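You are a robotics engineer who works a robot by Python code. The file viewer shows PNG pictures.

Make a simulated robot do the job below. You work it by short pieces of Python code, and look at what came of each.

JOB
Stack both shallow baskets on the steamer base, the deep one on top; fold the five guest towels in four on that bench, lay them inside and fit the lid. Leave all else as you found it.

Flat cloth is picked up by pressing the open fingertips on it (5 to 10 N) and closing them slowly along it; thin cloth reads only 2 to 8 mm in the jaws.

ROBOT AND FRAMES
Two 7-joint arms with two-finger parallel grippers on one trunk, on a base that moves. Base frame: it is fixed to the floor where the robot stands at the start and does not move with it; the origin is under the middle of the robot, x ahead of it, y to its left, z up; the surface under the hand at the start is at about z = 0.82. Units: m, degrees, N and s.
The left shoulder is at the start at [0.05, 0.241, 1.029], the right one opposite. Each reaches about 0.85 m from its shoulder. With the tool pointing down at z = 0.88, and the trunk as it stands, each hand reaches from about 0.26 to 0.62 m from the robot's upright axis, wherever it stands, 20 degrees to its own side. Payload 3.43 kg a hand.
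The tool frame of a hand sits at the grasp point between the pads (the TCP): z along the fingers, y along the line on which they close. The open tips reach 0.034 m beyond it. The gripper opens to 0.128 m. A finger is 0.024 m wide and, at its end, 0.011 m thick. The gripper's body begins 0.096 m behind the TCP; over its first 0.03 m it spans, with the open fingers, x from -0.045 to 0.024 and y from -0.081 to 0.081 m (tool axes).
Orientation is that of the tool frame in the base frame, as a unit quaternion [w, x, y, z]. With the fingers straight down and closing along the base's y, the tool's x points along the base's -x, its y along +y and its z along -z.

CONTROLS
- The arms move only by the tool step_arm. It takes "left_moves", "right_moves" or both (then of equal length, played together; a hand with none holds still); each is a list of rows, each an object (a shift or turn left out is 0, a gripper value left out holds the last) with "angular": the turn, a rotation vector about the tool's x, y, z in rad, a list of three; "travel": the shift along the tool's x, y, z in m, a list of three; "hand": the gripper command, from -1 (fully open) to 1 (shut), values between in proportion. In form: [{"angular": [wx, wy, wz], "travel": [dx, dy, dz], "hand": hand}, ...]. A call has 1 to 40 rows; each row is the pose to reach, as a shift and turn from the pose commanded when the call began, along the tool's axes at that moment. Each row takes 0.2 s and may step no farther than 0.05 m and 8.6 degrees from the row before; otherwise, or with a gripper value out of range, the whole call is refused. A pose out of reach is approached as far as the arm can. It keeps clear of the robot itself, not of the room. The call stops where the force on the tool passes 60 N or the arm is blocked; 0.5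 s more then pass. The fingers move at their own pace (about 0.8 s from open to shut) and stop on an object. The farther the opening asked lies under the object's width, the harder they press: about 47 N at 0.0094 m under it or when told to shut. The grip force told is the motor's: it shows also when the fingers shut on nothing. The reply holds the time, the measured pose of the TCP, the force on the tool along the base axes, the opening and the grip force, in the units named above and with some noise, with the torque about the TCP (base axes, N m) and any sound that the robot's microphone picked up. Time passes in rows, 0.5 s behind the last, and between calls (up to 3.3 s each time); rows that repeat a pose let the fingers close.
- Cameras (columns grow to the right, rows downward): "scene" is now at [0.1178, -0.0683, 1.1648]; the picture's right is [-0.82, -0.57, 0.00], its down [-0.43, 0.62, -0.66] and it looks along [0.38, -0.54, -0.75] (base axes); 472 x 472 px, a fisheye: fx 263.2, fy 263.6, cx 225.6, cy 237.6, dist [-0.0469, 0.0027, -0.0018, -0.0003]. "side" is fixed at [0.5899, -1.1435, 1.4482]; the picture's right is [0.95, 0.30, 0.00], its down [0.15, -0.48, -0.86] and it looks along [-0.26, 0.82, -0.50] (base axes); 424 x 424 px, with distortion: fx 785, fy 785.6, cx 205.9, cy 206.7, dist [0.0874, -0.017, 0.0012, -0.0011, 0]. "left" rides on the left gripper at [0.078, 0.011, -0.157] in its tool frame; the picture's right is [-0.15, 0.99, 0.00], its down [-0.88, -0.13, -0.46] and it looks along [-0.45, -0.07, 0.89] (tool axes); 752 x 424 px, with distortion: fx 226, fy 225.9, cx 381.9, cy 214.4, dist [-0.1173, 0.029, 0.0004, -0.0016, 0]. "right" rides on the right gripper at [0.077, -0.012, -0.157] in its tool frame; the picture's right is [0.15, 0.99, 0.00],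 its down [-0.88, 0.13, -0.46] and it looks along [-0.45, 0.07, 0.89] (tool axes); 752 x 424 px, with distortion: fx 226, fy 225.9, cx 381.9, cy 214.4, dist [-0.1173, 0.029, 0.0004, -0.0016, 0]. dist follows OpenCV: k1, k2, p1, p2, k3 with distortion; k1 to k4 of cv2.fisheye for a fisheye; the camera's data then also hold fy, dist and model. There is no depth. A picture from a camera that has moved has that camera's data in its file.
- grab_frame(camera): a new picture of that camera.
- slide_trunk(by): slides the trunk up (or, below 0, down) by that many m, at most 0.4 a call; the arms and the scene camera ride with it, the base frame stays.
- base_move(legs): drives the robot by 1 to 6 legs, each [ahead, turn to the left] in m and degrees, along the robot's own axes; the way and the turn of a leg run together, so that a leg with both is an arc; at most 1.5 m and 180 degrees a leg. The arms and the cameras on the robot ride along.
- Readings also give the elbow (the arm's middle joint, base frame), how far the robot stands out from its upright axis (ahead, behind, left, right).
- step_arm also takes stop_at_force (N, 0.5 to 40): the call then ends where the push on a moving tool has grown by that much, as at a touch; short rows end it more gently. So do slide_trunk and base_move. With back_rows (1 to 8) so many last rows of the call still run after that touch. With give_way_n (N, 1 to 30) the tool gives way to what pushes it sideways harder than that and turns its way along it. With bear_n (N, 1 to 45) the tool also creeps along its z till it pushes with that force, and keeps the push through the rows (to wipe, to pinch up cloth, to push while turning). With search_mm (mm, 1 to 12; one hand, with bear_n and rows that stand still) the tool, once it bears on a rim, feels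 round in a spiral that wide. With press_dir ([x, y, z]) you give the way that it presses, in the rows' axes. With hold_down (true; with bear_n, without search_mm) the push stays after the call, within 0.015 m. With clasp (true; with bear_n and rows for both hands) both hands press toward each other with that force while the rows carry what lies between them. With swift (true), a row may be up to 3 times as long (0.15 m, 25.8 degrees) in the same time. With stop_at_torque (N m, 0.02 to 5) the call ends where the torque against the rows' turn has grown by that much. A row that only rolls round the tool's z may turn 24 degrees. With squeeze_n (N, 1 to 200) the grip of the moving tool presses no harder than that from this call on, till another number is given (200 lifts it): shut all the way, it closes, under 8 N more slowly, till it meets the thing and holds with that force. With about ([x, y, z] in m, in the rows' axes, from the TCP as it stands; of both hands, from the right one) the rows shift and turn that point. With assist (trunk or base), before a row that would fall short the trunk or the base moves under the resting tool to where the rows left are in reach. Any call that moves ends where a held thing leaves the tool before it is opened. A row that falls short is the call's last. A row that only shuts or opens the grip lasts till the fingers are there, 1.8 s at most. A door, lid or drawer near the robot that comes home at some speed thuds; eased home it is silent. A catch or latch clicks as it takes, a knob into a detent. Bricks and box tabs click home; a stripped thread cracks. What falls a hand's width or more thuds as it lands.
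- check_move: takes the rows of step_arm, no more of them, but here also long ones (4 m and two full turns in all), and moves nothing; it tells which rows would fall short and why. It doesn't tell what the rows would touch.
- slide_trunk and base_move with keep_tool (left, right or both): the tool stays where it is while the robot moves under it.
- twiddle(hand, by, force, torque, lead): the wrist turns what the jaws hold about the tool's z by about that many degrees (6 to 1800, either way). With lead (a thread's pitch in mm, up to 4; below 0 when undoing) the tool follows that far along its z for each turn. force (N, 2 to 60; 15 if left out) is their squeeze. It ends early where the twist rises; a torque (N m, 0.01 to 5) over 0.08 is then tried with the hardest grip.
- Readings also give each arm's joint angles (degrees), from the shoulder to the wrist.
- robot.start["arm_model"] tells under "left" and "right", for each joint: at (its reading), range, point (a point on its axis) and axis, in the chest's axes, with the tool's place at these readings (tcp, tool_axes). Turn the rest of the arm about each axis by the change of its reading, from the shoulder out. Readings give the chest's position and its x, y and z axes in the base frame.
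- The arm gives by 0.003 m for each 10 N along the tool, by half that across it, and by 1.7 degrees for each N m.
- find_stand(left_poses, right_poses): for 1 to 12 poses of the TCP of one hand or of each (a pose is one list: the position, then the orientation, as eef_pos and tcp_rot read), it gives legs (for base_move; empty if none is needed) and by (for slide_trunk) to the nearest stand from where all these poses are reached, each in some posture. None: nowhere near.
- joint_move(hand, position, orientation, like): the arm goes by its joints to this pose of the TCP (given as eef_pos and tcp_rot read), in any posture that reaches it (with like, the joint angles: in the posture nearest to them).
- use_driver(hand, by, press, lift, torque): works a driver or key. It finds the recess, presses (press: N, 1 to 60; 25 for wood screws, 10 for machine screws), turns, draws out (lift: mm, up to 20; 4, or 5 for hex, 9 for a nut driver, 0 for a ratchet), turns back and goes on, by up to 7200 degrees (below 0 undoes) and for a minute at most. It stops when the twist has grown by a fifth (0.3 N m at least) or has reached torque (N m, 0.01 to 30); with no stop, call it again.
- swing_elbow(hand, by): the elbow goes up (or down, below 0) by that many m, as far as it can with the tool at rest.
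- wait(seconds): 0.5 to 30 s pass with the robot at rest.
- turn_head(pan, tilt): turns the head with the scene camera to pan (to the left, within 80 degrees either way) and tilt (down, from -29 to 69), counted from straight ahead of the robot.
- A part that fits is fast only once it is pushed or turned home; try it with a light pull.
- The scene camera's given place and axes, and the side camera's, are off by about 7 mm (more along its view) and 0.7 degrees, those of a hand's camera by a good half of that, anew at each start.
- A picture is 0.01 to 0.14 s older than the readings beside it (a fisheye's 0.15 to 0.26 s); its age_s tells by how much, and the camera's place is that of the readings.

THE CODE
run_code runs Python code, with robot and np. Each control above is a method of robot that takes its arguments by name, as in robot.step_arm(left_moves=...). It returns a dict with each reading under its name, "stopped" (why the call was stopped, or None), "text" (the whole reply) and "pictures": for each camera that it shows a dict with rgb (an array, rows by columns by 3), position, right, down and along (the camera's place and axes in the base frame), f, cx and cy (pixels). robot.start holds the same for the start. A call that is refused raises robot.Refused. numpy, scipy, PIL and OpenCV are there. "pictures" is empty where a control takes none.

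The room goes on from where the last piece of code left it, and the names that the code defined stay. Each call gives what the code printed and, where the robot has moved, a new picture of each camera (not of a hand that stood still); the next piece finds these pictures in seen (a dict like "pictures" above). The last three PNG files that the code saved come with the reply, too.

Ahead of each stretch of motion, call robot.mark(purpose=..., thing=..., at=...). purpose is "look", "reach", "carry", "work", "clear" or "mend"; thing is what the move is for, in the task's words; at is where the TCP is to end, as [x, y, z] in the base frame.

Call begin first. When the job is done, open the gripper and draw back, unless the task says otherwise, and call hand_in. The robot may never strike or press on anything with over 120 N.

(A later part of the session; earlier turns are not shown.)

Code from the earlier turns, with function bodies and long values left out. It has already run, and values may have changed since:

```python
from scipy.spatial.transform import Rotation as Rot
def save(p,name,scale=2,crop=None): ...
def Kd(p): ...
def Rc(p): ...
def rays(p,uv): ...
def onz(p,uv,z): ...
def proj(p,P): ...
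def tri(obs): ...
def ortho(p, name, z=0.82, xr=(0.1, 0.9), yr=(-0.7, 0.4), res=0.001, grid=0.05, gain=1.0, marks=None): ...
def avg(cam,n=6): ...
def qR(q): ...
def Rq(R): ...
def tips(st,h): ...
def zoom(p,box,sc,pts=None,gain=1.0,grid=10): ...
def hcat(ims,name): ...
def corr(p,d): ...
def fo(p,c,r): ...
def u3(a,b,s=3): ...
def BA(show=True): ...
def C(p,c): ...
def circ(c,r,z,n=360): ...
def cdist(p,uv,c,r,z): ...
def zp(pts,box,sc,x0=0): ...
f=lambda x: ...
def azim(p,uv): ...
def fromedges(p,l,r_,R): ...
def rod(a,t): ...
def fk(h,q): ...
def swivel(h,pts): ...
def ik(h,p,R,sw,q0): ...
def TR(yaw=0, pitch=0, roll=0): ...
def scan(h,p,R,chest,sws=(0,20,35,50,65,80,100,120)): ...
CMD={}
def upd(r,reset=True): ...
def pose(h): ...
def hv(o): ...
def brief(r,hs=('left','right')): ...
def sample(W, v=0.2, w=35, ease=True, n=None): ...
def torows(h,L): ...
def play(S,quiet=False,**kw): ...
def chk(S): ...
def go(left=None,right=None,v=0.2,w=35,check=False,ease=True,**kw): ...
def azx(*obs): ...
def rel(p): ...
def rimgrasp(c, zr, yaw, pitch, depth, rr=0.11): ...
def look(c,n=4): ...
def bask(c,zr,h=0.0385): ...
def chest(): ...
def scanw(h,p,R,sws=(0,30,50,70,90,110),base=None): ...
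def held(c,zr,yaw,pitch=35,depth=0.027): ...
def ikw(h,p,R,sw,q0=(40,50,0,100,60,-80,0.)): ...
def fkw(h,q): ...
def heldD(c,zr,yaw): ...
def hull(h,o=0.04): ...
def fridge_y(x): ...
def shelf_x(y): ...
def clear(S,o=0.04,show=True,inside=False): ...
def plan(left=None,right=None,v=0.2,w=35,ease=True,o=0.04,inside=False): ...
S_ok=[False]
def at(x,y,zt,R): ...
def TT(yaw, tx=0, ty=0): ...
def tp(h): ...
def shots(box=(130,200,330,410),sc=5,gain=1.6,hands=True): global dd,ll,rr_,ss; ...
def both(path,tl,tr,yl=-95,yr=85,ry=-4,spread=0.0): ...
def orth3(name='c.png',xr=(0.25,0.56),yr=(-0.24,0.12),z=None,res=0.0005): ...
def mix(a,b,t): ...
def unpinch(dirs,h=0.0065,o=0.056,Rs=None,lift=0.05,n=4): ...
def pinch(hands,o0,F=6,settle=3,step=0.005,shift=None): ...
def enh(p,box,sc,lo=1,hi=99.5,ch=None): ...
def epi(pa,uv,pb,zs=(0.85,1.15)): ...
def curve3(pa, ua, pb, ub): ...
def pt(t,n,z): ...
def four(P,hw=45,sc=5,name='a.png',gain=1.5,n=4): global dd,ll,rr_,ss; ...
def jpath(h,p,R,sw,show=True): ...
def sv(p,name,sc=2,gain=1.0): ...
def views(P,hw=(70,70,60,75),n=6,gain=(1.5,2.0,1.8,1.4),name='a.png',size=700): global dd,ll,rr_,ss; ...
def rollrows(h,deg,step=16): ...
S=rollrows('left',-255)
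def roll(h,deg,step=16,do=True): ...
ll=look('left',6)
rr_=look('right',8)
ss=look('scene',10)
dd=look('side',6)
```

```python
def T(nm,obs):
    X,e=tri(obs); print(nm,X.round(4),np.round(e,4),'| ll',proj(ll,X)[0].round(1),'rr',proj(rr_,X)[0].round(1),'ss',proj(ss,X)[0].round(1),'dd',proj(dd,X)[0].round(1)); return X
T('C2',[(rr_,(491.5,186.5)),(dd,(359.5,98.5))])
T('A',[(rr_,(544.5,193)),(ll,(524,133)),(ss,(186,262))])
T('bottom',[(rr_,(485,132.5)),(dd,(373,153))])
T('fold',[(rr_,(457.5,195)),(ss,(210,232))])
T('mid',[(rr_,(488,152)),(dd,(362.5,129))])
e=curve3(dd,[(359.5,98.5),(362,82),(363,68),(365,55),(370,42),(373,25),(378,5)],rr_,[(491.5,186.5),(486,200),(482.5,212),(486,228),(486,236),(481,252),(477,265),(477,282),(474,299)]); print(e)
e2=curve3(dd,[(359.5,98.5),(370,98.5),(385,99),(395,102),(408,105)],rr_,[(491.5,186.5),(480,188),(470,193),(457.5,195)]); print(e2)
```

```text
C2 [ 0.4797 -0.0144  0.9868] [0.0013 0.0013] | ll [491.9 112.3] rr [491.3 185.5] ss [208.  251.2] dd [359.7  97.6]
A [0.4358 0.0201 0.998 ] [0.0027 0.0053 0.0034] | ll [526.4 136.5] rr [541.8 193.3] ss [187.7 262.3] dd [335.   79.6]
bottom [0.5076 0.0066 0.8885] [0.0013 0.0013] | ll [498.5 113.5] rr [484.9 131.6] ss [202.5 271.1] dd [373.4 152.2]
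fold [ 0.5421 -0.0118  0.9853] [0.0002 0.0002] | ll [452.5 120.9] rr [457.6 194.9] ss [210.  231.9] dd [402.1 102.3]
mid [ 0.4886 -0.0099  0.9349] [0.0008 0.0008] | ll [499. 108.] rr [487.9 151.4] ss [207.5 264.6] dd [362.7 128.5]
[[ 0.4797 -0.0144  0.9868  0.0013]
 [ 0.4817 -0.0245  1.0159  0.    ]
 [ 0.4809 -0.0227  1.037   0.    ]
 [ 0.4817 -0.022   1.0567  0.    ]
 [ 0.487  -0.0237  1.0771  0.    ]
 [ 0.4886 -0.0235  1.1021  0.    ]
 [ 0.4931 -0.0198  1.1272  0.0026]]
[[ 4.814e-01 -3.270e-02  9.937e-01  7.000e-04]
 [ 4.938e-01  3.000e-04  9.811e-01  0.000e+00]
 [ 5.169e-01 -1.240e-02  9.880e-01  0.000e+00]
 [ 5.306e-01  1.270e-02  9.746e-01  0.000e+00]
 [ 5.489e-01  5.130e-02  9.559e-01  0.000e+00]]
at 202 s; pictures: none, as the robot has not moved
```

```python
WR=[at(0.462,-0.09,1.01,TR(14,62))+(0.034,), at(0.452,-0.030,1.005,TR(8,72))+(0.030,)]
S=plan(None,WR,v=0.12,w=25)
if S_ok[0]:
    robot.mark(purpose='reach',thing='green guest towel (neighbouring corner)',at=WR[-1][0].round(3).tolist())
    r=play(S)
    views([0.48,-0.015,1.0],hw=(60,70,50,70))
```

```text
clear: {'r.stack': '0.044@2'} hands 0.114@3
check: 8 rows; every row is in reach
t 204.3 stopped: None chest [-0.0446, -0.0897, 1.225] [-0.0446, -0.0906, 9.0]
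  right [0.4203, -0.0336, 1.0151] F [0.4, -6.0, -2.8] T [0.4, -0.8, 1.3] open 0.0297 0.2 q [73.0, 13.0, -105.2, 122.1, -2.5, -109.9, 104.5] E [0.337, -0.328, 1.13]
  > right joints allow a turn about the tool's z of: [120.0, -170.0]
  > stops so far: 1
at 204 s; pictures: scene, right, side, a.png
```

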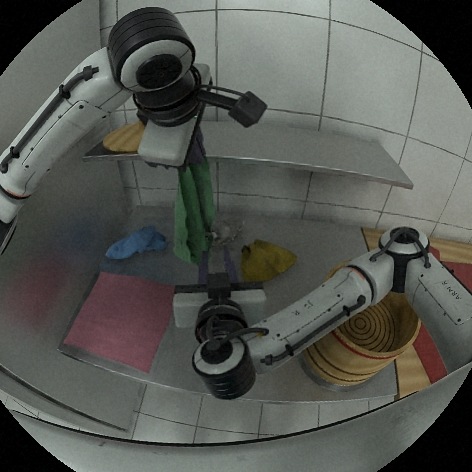

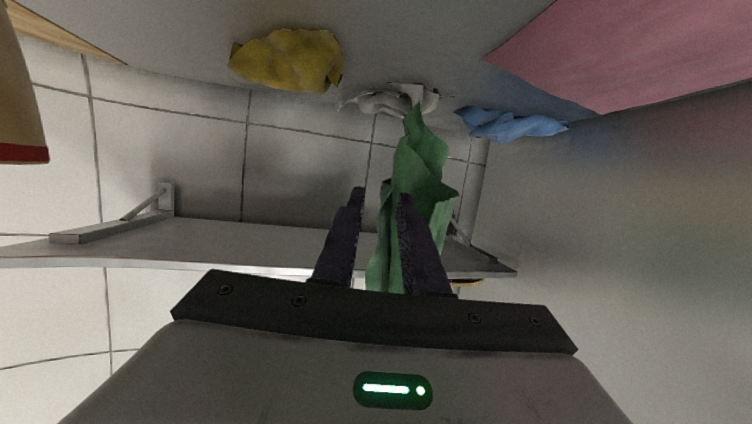

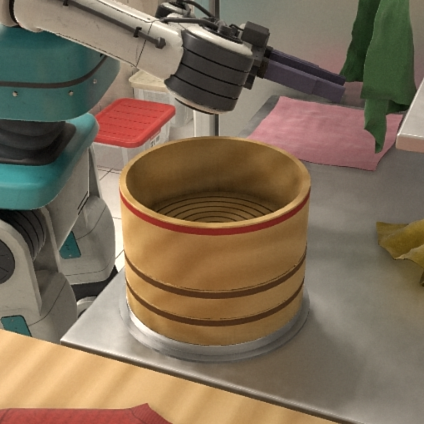

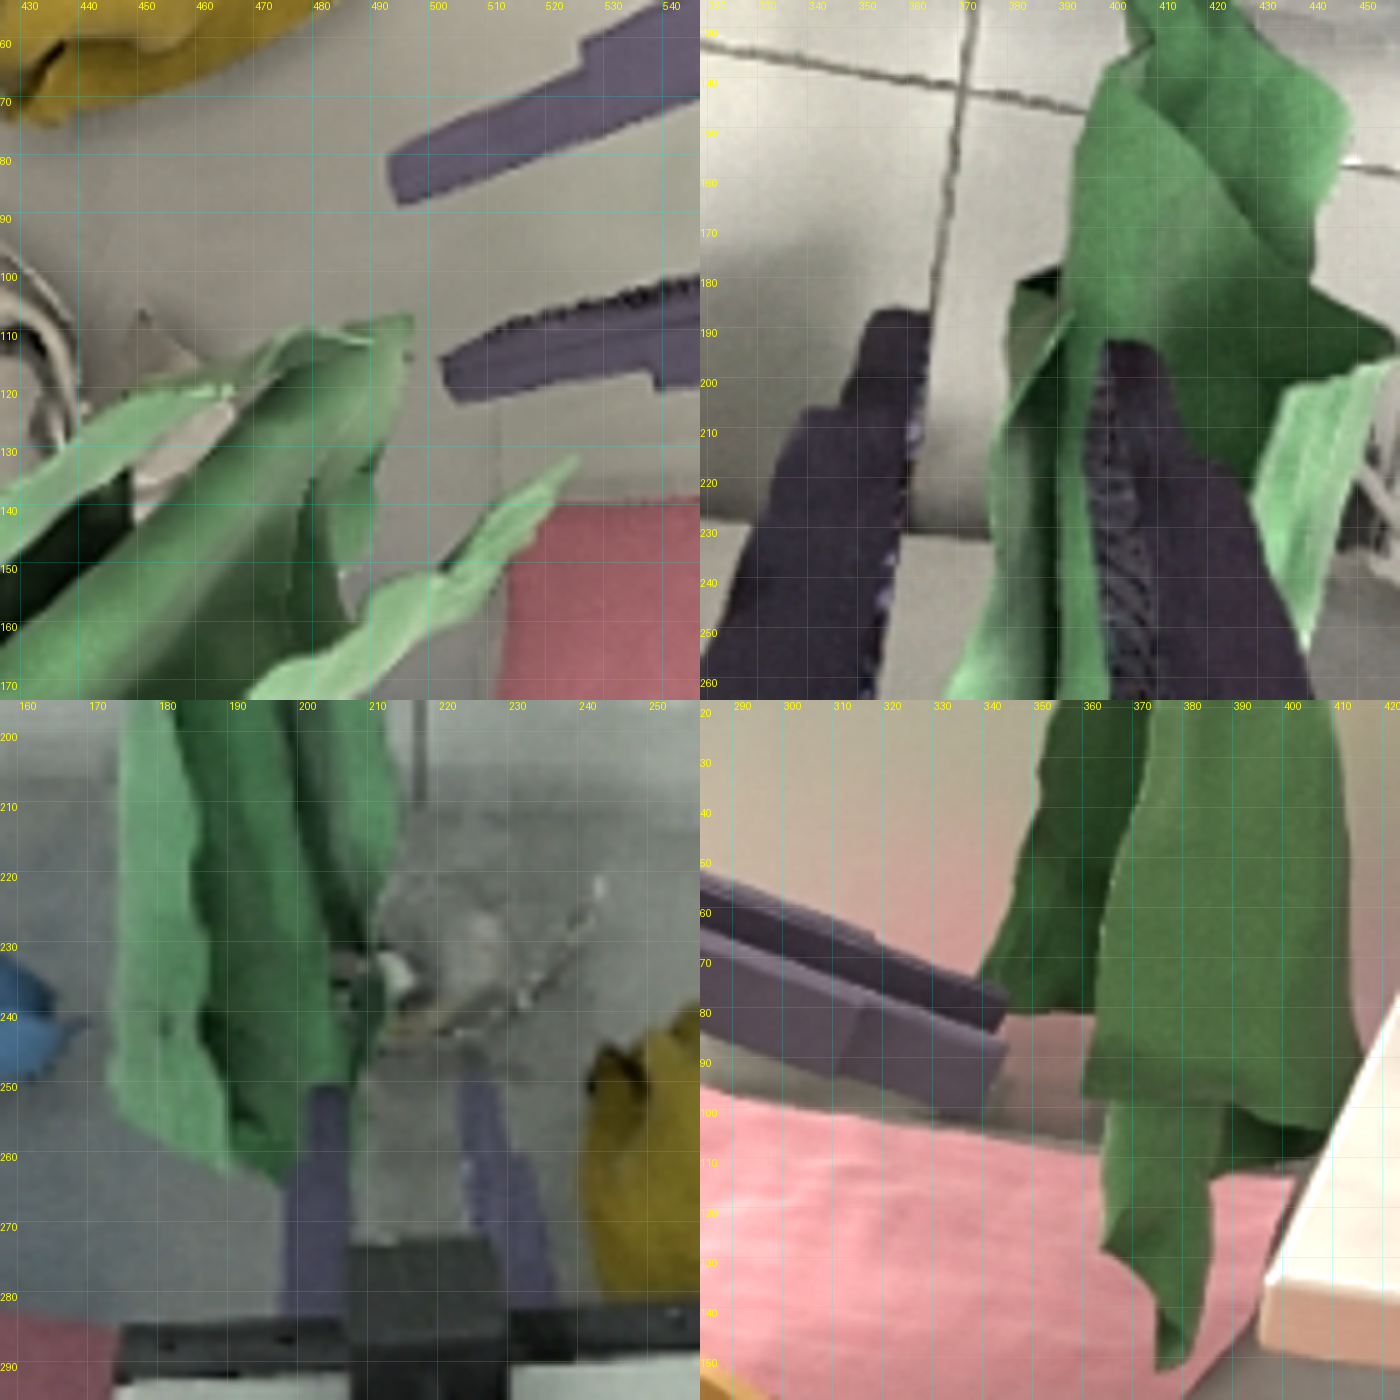

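```python
T('C2',[(rr_,(391.5,187)),(dd,(359.5,98.5)),(ll,(490,112))])
print(curve3(dd,[(359.5,98.5),(361,90),(362,82),(363,68),(365,55)],rr_,[(391.5,187),(384,198),(378,209),(375,225),(376,240),(372,252),(366,262)]))
# ridge of the middle fold: its right silhouette in the hand camera, assumed x
for uv in [(391,187),(388.5,200),(388,215),(388.5,230),(388.5,250)]:
    v=rays(rr_,[uv])[0]; print(uv,[(rr_['position']+v*(x-rr_['position'][0])/v[0]).round(4).tolist() for x in(0.485,0.50)])
for uv in [(495,108),(480,120),(470,127),(455,142),(440,152)]:
    print(uv,[onz(ll,[uv],z)[0].round(4).tolist() for z in(0.99,1.02)])
zoom(rr_,(350,150,440,270),9,None,2.4).save('a.png')
```

```text
C2 [ 0.4804 -0.0157  0.9888] [0.0024 0.0027 0.001 ] | ll [490.8 111.8] rr [390.7 184.8] ss [208.6 250.4] dd [360.2  96.7]
[[ 4.7950e-01 -1.5700e-02  9.8860e-01  2.5000e-03]
 [ 4.8100e-01 -1.9600e-02  1.0013e+00  0.0000e+00]
 [ 4.8180e-01 -2.5200e-02  1.0163e+00  0.0000e+00]
 [ 4.8110e-01 -2.5000e-02  1.0379e+00  1.0000e-04]
 [ 4.8190e-01 -2.4200e-02  1.0575e+00  0.0000e+00]]
(391, 187) [[0.485, -0.0139, 0.9911], [0.5, -0.0105, 0.9915]]
(388.5, 200) [[0.485, -0.0146, 1.0051], [0.5, -0.0112, 1.0064]]
(388, 215) [[0.485, -0.0128, 1.0211], [0.5, -0.0093, 1.0234]]
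(388.5, 230) [[0.485, -0.0099, 1.0374], [0.5, -0.0062, 1.0408]]
(388.5, 250) [[0.485, -0.0066, 1.06], [0.5, -0.0026, 1.0648]]
(495, 108) [[0.4736, -0.0198, 0.99], [0.4621, -0.0246, 1.02]]
(480, 120) [[0.4966, -0.0074, 0.99], [0.483, -0.0133, 1.02]]
(470, 127) [[0.5133, 0.0004, 0.99], [0.4981, -0.0063, 1.02]]
(455, 142) [[0.5426, 0.0203, 0.99], [0.5247, 0.0118, 1.02]]
(440, 152) [[0.5747, 0.0348, 0.99], [0.5538, 0.0249, 1.02]]
at 204 s; pictures: a.png
```

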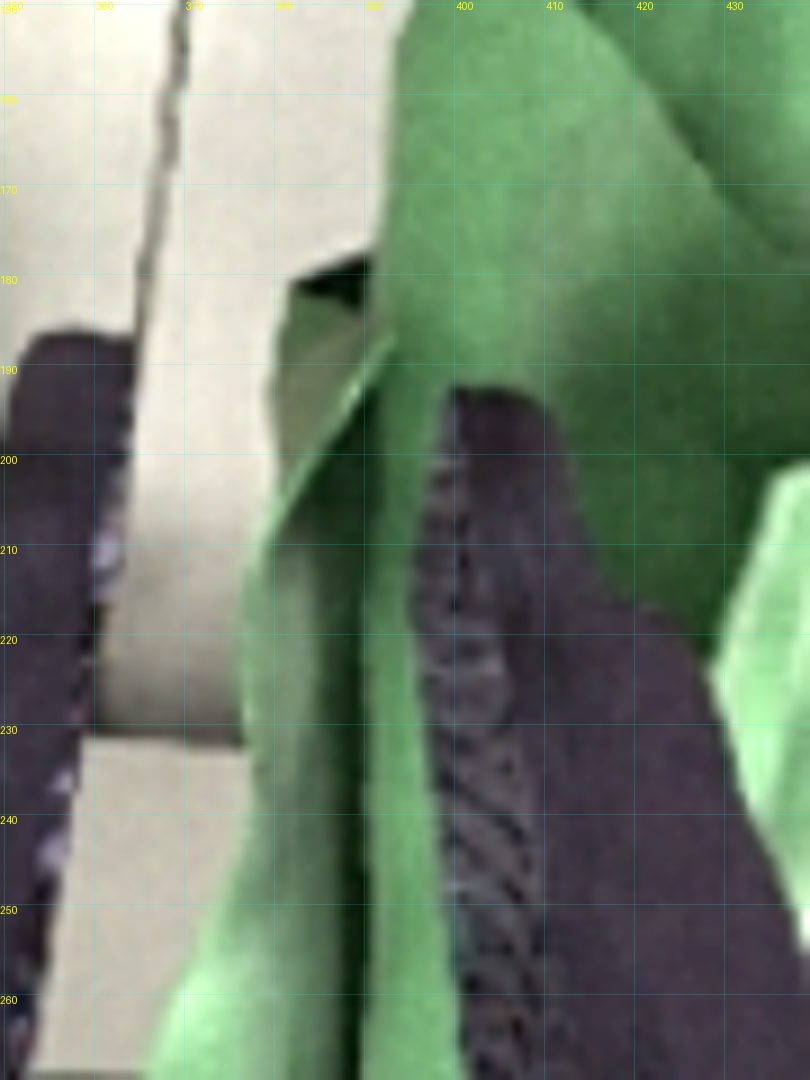

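```python
R_=TR(8,74)
WR=[at(0.470,-0.0385,1.040,R_)+(0.030,), at(0.503,-0.0340,1.034,R_), at(0.504,-0.0300,0.998,R_)]
S=plan(None,WR,v=0.06,w=25)
if S_ok[0]:
    r=play(S)
    views([0.49,-0.02,1.0],hw=(60,60,40,60))
```

```text
clear: {} hands 0.091@6
check: 11 rows; every row is in reach
t 206.9 stopped: None chest [-0.0446, -0.0898, 1.2247] [-0.0446, -0.0906, 9.0]
  right [0.4716, -0.0336, 1.0075] F [-0.8, -5.5, -2.0] T [0.35, -0.77, 1.21] open 0.0297 0.0 q [74.2, 16.1, -105.5, 114.9, -4.0, -99.8, 104.6] E [0.338, -0.344, 1.137]
  > right joints allow a turn about the tool's z of: [120.0, -170.0]
  > stops so far: 1
at 207 s; pictures: scene, right, side, a.png
```

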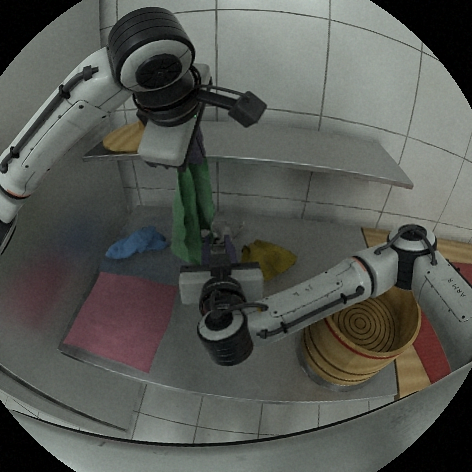

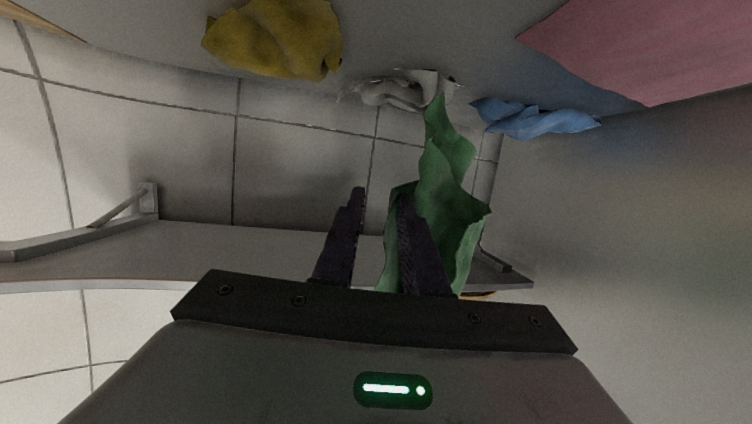

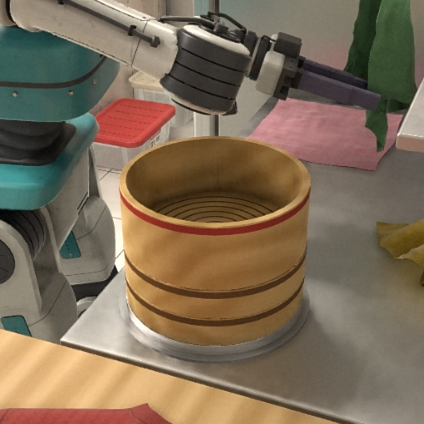

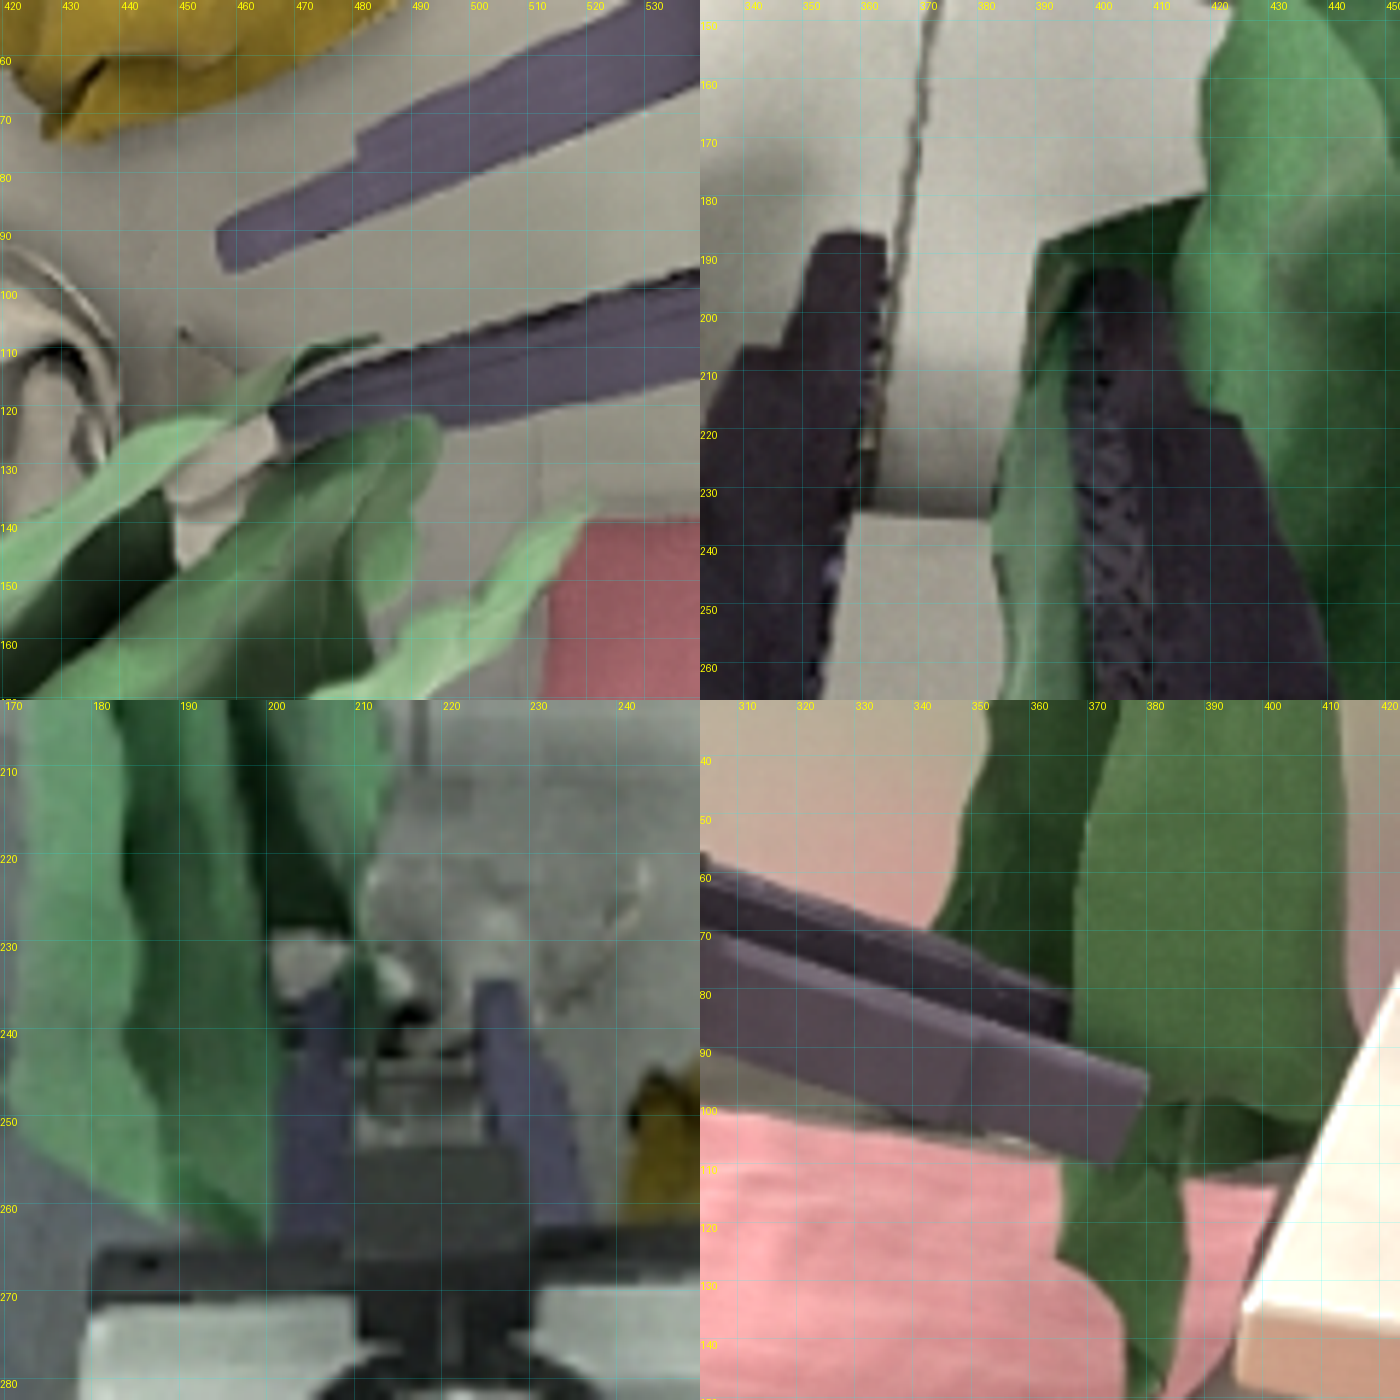

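```python
R_=TR(8,74)
S={'right':[(*at(0.507,-0.027,0.999,R_),0.02),(*at(0.508,-0.023,0.999,R_),0.0),(*at(0.508,-0.023,0.999,R_),0.0)]}
r=play(S)
WR=[at(0.50,-0.075,1.02,TR(30,62)), at(0.49,-0.115,1.08,Rot.from_euler('z',20,degrees=True).as_matrix()@TT(38,48)), at(0.495,-0.11,1.15,TT(85,40))]
WL=[at(0.49,0.025,1.18,TT(72,45)), at(0.475,0.05,1.15,TT(65,46)), at(0.465,0.06,1.115,TT(55,48))]
S=plan(WL,WR,v=0.15,w=35,o=0.004)
for i in range(0,len(S['left']),2):
    a=S['left'][i]; b=S['right'][i]; print(round(np.linalg.norm(a[0]+0.034*a[1][:,2]-b[0]-0.025*b[1][:,2]),3),end=' ')
```

```text
t 207.8 stopped: None chest [-0.0445, -0.0896, 1.2247] [-0.0446, -0.0906, 9.0]
  right [0.4759, -0.0264, 1.0085] F [-1.4, -5.4, -2.0] T [0.36, -0.98, 1.12] open 0.0018 47.5 q [74.1, 15.1, -104.8, 113.2, -3.6, -99.2, 104.1] E [0.338, -0.339, 1.136]
  > right joints allow a turn about the tool's z of: [120.0, -170.0]
  > stops so far: 1
clear: {'l.elbowworst': '0.004@15', 'r.stack': '0.025@4'} hands 0.050@12
check: 15 rows; every row is in reach
0.189 0.188 0.186 0.183 0.18 0.176 0.176 0.177
at 208 s; pictures: scene, right, side
```

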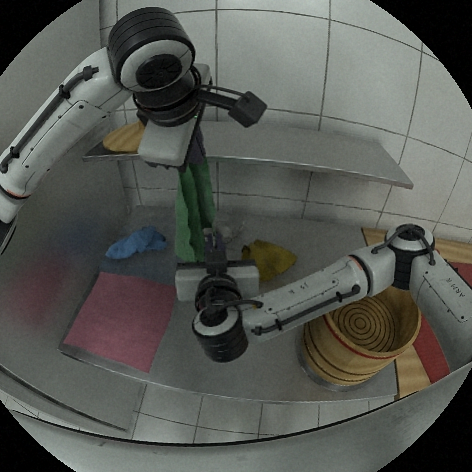

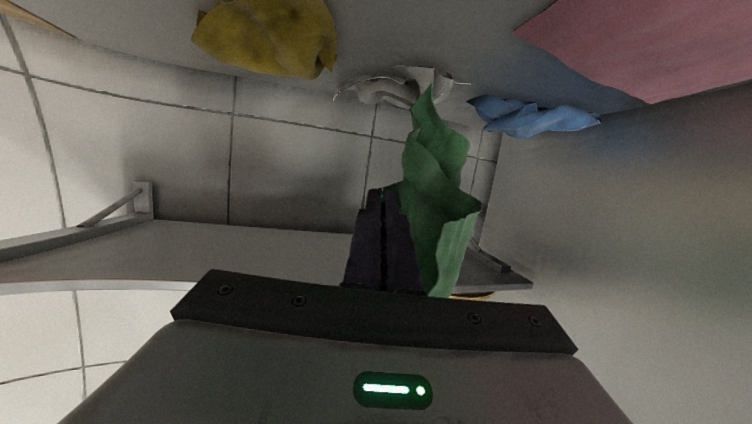

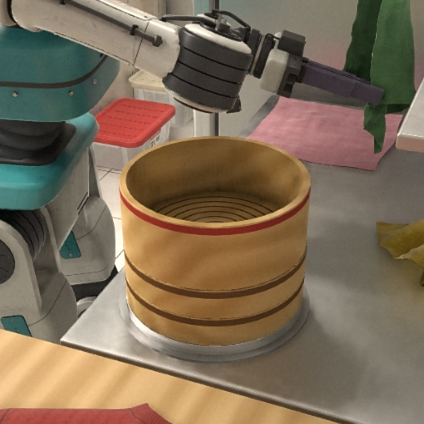

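```python
WR=[at(0.505,-0.07,1.028,TR(28,62)), at(0.50,-0.115,1.09,Rot.from_euler('z',20,degrees=True).as_matrix()@TT(38,48)), at(0.505,-0.12,1.155,TT(85,42)), at(0.515,-0.12,1.17,TT(85,44)), at(0.53,-0.11,1.185,TT(85,45)), at(0.545,-0.085,1.19,TT(85,45))]
WL=[at(0.49,0.025,1.185,TT(72,45)), at(0.48,0.045,1.155,TT(62,46)), at(0.47,0.045,1.11,TT(48,48)), at(0.465,0.04,1.095,TT(42,48))+(0.03,), at(0.455,0.045,1.085,TT(25,50)), at(0.455,0.04,1.045,TT(0,55))]
S=plan(WL,WR,v=[0.15,0.15,0.15,0.03,0.08,0.12],w=35,o=0.004)
for i in range(0,len(S['left']),1):
    a=S['left'][i]; b=S['right'][i]; print(round(np.linalg.norm(a[0]+0.034*a[1][:,2]-b[0]-0.025*b[1][:,2]),3),a[2],end='; ')
```

```text
clear: {'l.elbowworst': '0.012@20', 'r.stack': '0.038@4'} hands 0.040@15
check: 24 rows; every row is in reach
0.188 None; 0.185 None; 0.184 None; 0.182 None; 0.18 None; 0.179 None; 0.179 None; 0.177 None; 0.174 None; 0.169 None; 0.165 None; 0.165 None; 0.168 None; 0.173 None; 0.178 0.03; 0.18 0.03; 0.183 0.03; 0.19 0.03; 0.197 0.03; 0.201 0.03; 0.204 0.03; 0.207 0.03; 0.211 0.03; 0.213 0.03;
at 210 s; pictures: scene, side
```

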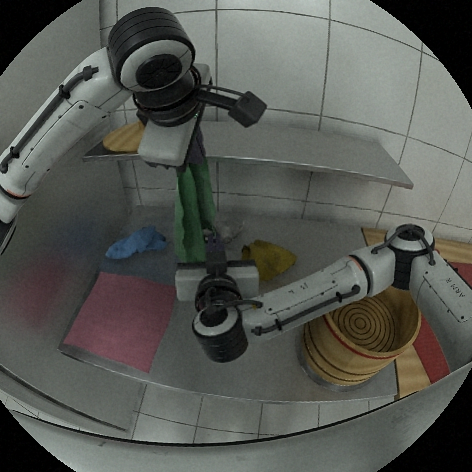

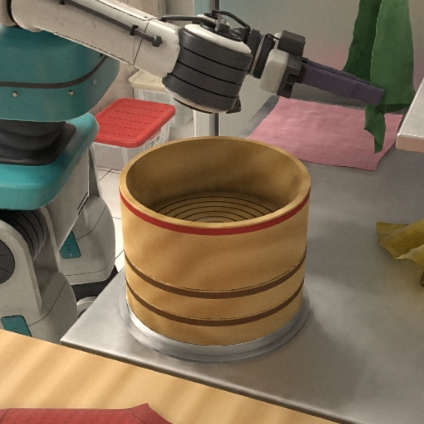

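```python
robot.mark(purpose='mend',thing='green guest towel (take its corner squarely)',at=WL[-1][0].round(3).tolist())
r=play(S)
views([0.53,-0.07,1.03],hw=(100,100,75,90))
```

```text
t 215.2 stopped: None chest [-0.0445, -0.0897, 1.2258] [-0.0446, -0.0906, 9.0]
  left [0.4274, 0.0399, 1.0647] F [-0.3, 0.0, -0.8] T [0.01, -0.03, -0.19] open 0.0299 0.0 q [86.2, 31.8, -92.1, 130.9, 30.0, -89.5, 91.1] E [0.217, 0.342, 1.207]
  right [0.5207, -0.0844, 1.2143] F [0.5, -3.5, -2.5] T [0.32, -0.51, 0.4] open 0.0018 47.3 q [126.0, 21.4, -103.9, 100.3, 77.5, -80.9, 2.8] E [0.294, -0.379, 1.396]
  > left joints allow a turn about the tool's z of: [320.0, -160.0]
  > right joints allow a turn about the tool's z of: [190.0, -170.0]
  > stops so far: 1
at 216 s; pictures: scene, right, left, side, a.png
```

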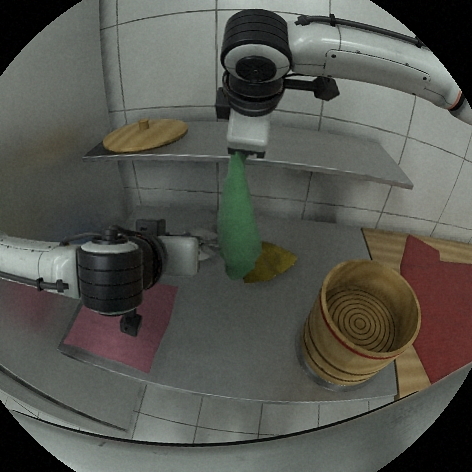

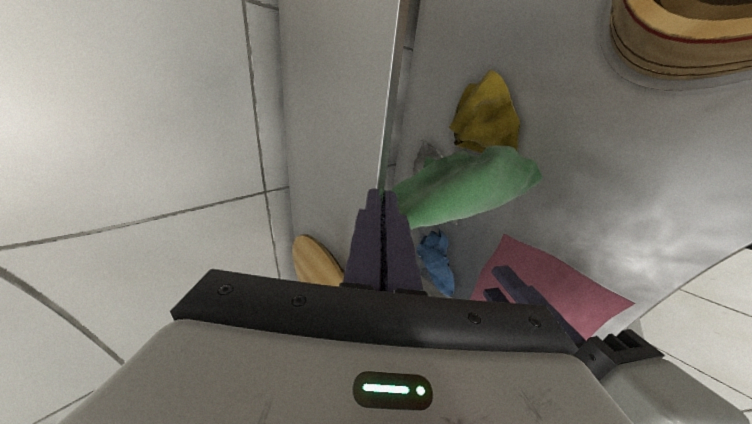

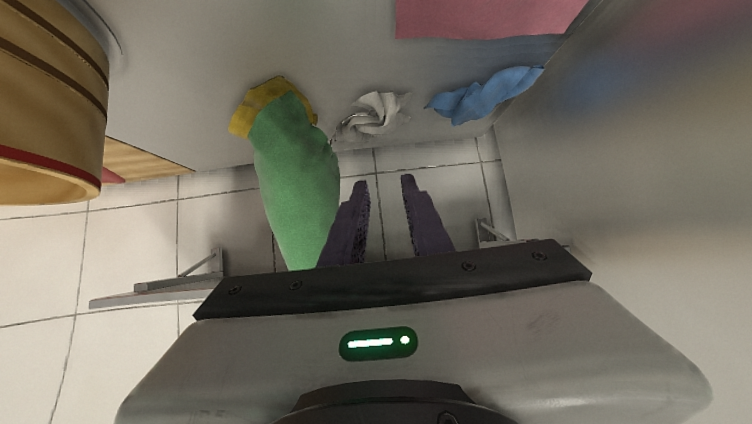

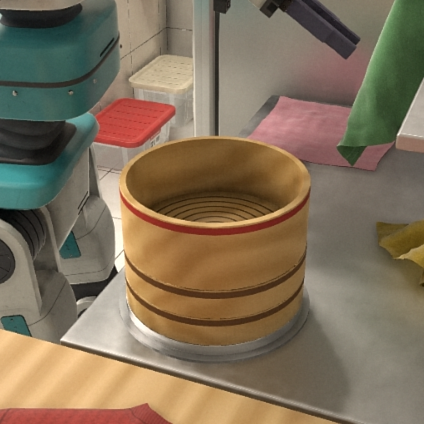

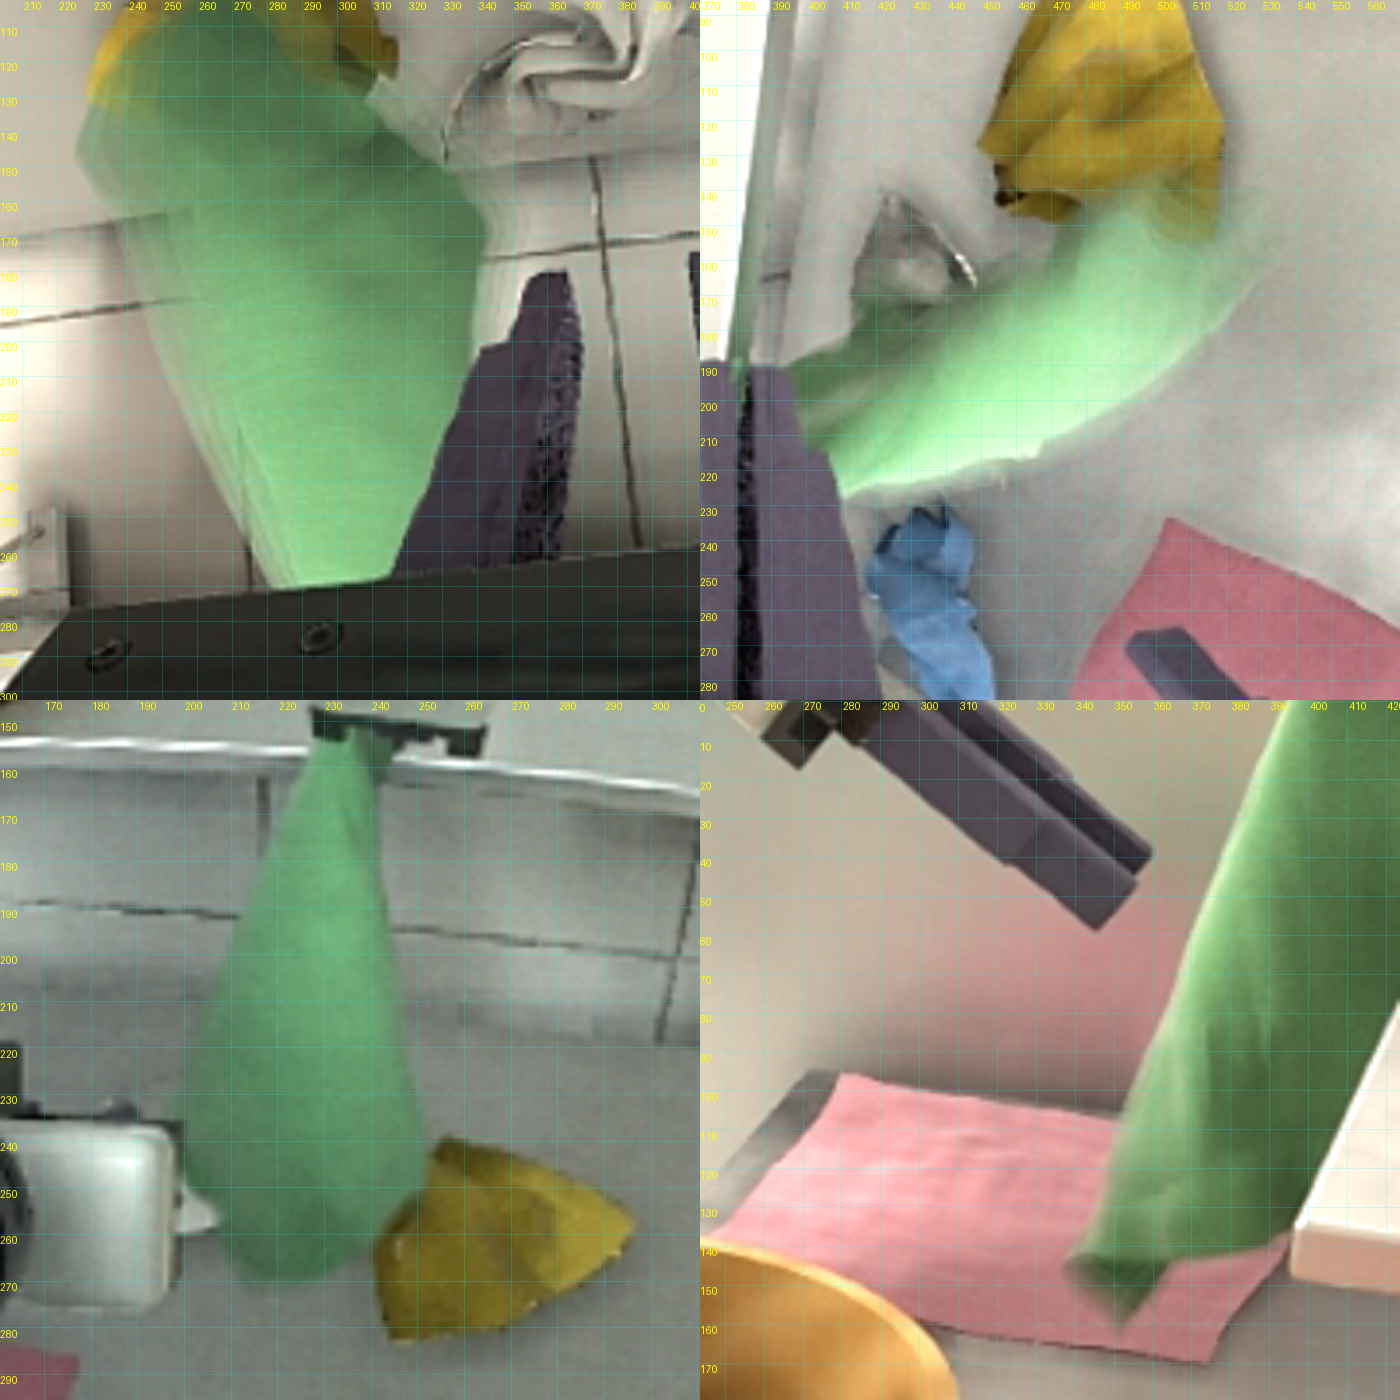

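```python
ll=look('left',6); rr_=look('right',6); ss=look('scene',6); dd=look('side',6)
hcat([zoom(ss,(195,140,280,295),6,None,2.0),zoom(ll,(225,70,375,285),4.3,None,1.8)],'a.png')
hcat([zoom(dd,(320,0,424,180),5,None,1.6),zoom(rr_,(375,110,560,250),5,None,1.7)],'b.png')
```

```text
at 220 s; pictures: a.png, b.png
```

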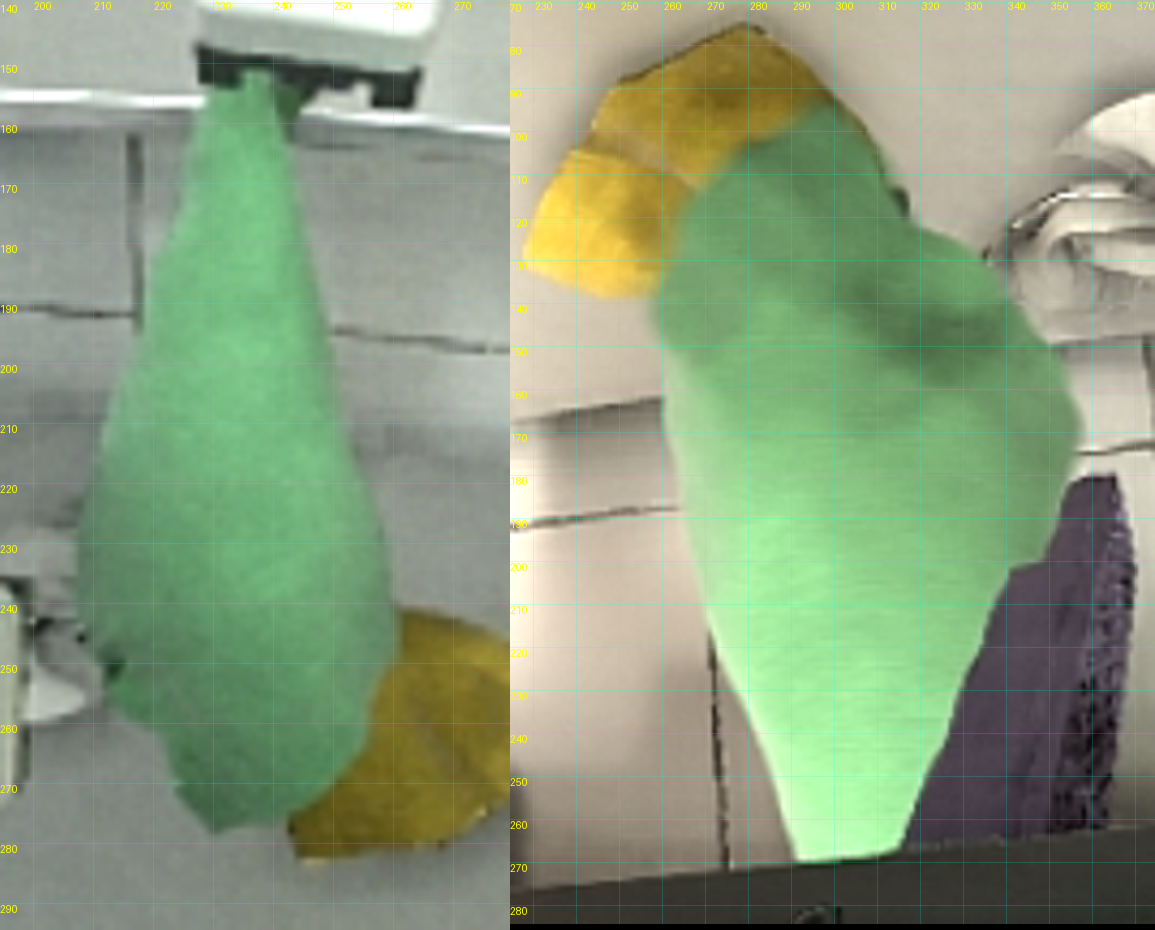

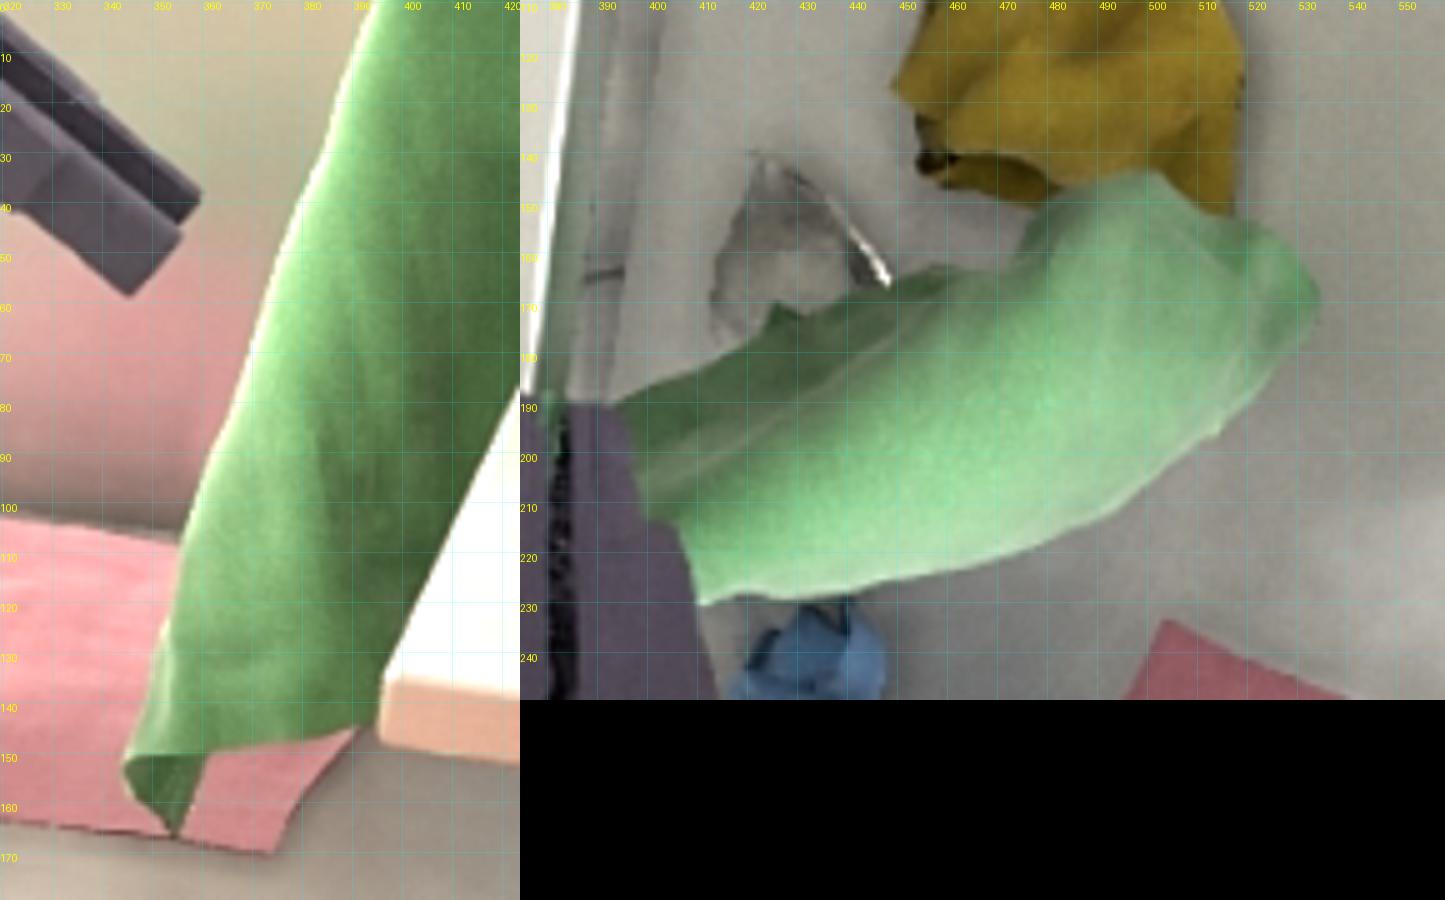

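```python
def RZ(a): return Rot.from_euler('z',a,degrees=True).as_matrix()
WR=[at(0.53,-0.10,1.19,RZ(100)@TT(85,45))]
S=plan(None,WR,v=0.15,w=38,o=0.004)
scanw('right',*WR[0],sws=(50,70,90))
if S_ok[0]:
    robot.mark(purpose='work',thing='green guest towel (turn its corner to the left hand)',at=WR[-1][0].round(3).tolist())
    r=play(S)
```

```text
clear: {} hands 0.088@1
check: 15 rows; every row is in reach
right [ 0.534 -0.124  1.214]
   50:m14 q[86, 28, -46, 61, 104, -100, -136] E(0.34,-0.41,1.22)
   70:m24 q[96, 33, -68, 61, 121, -91, -140] E(0.33,-0.43,1.26)
   90:m25 q[107, 35, -92, 61, 139, -83, -147] E(0.32,-0.44,1.30)
t 223.2 stopped: None chest [-0.0443, -0.0896, 1.2245] [-0.0446, -0.0906, 9.0]
  right [0.5339, -0.1226, 1.214] F [1.6, -2.1, -0.8] T [0.36, 0.22, 0.16] open 0.0018 47.0 q [102.0, 34.6, -80.6, 61.4, 130.6, -85.8, -143.2] E [0.322, -0.44, 1.283]
  > right joints allow a turn about the tool's z of: [330.0, -30.0]
  > stops so far: 1
at 223 s; pictures: scene, right, side
```

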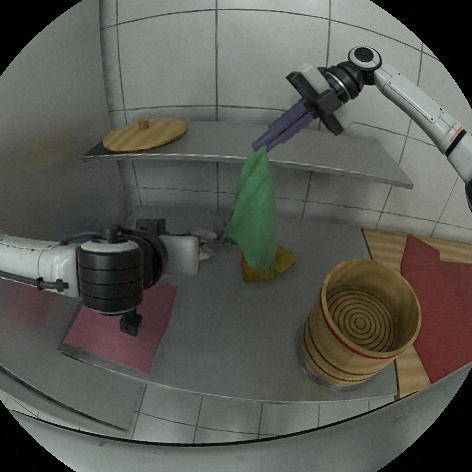

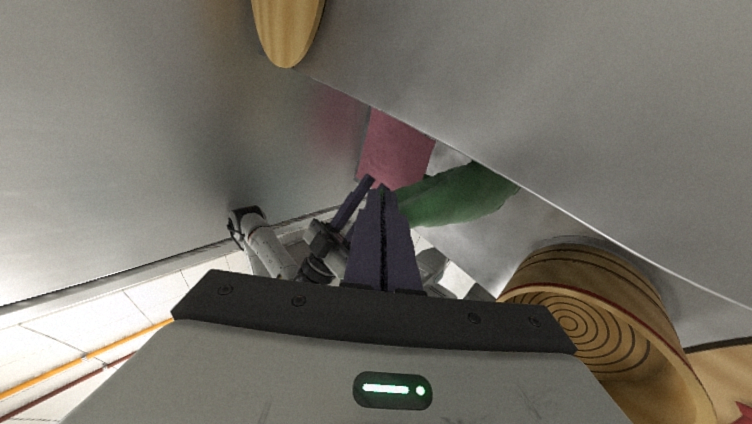

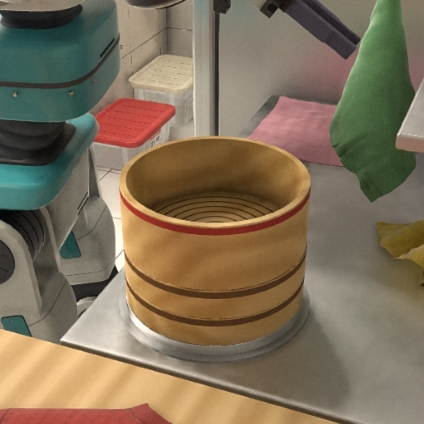

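```python
views([0.53,-0.10,1.03],hw=(100,100,75,90))
```

```text
at 225 s; pictures: a.png
```

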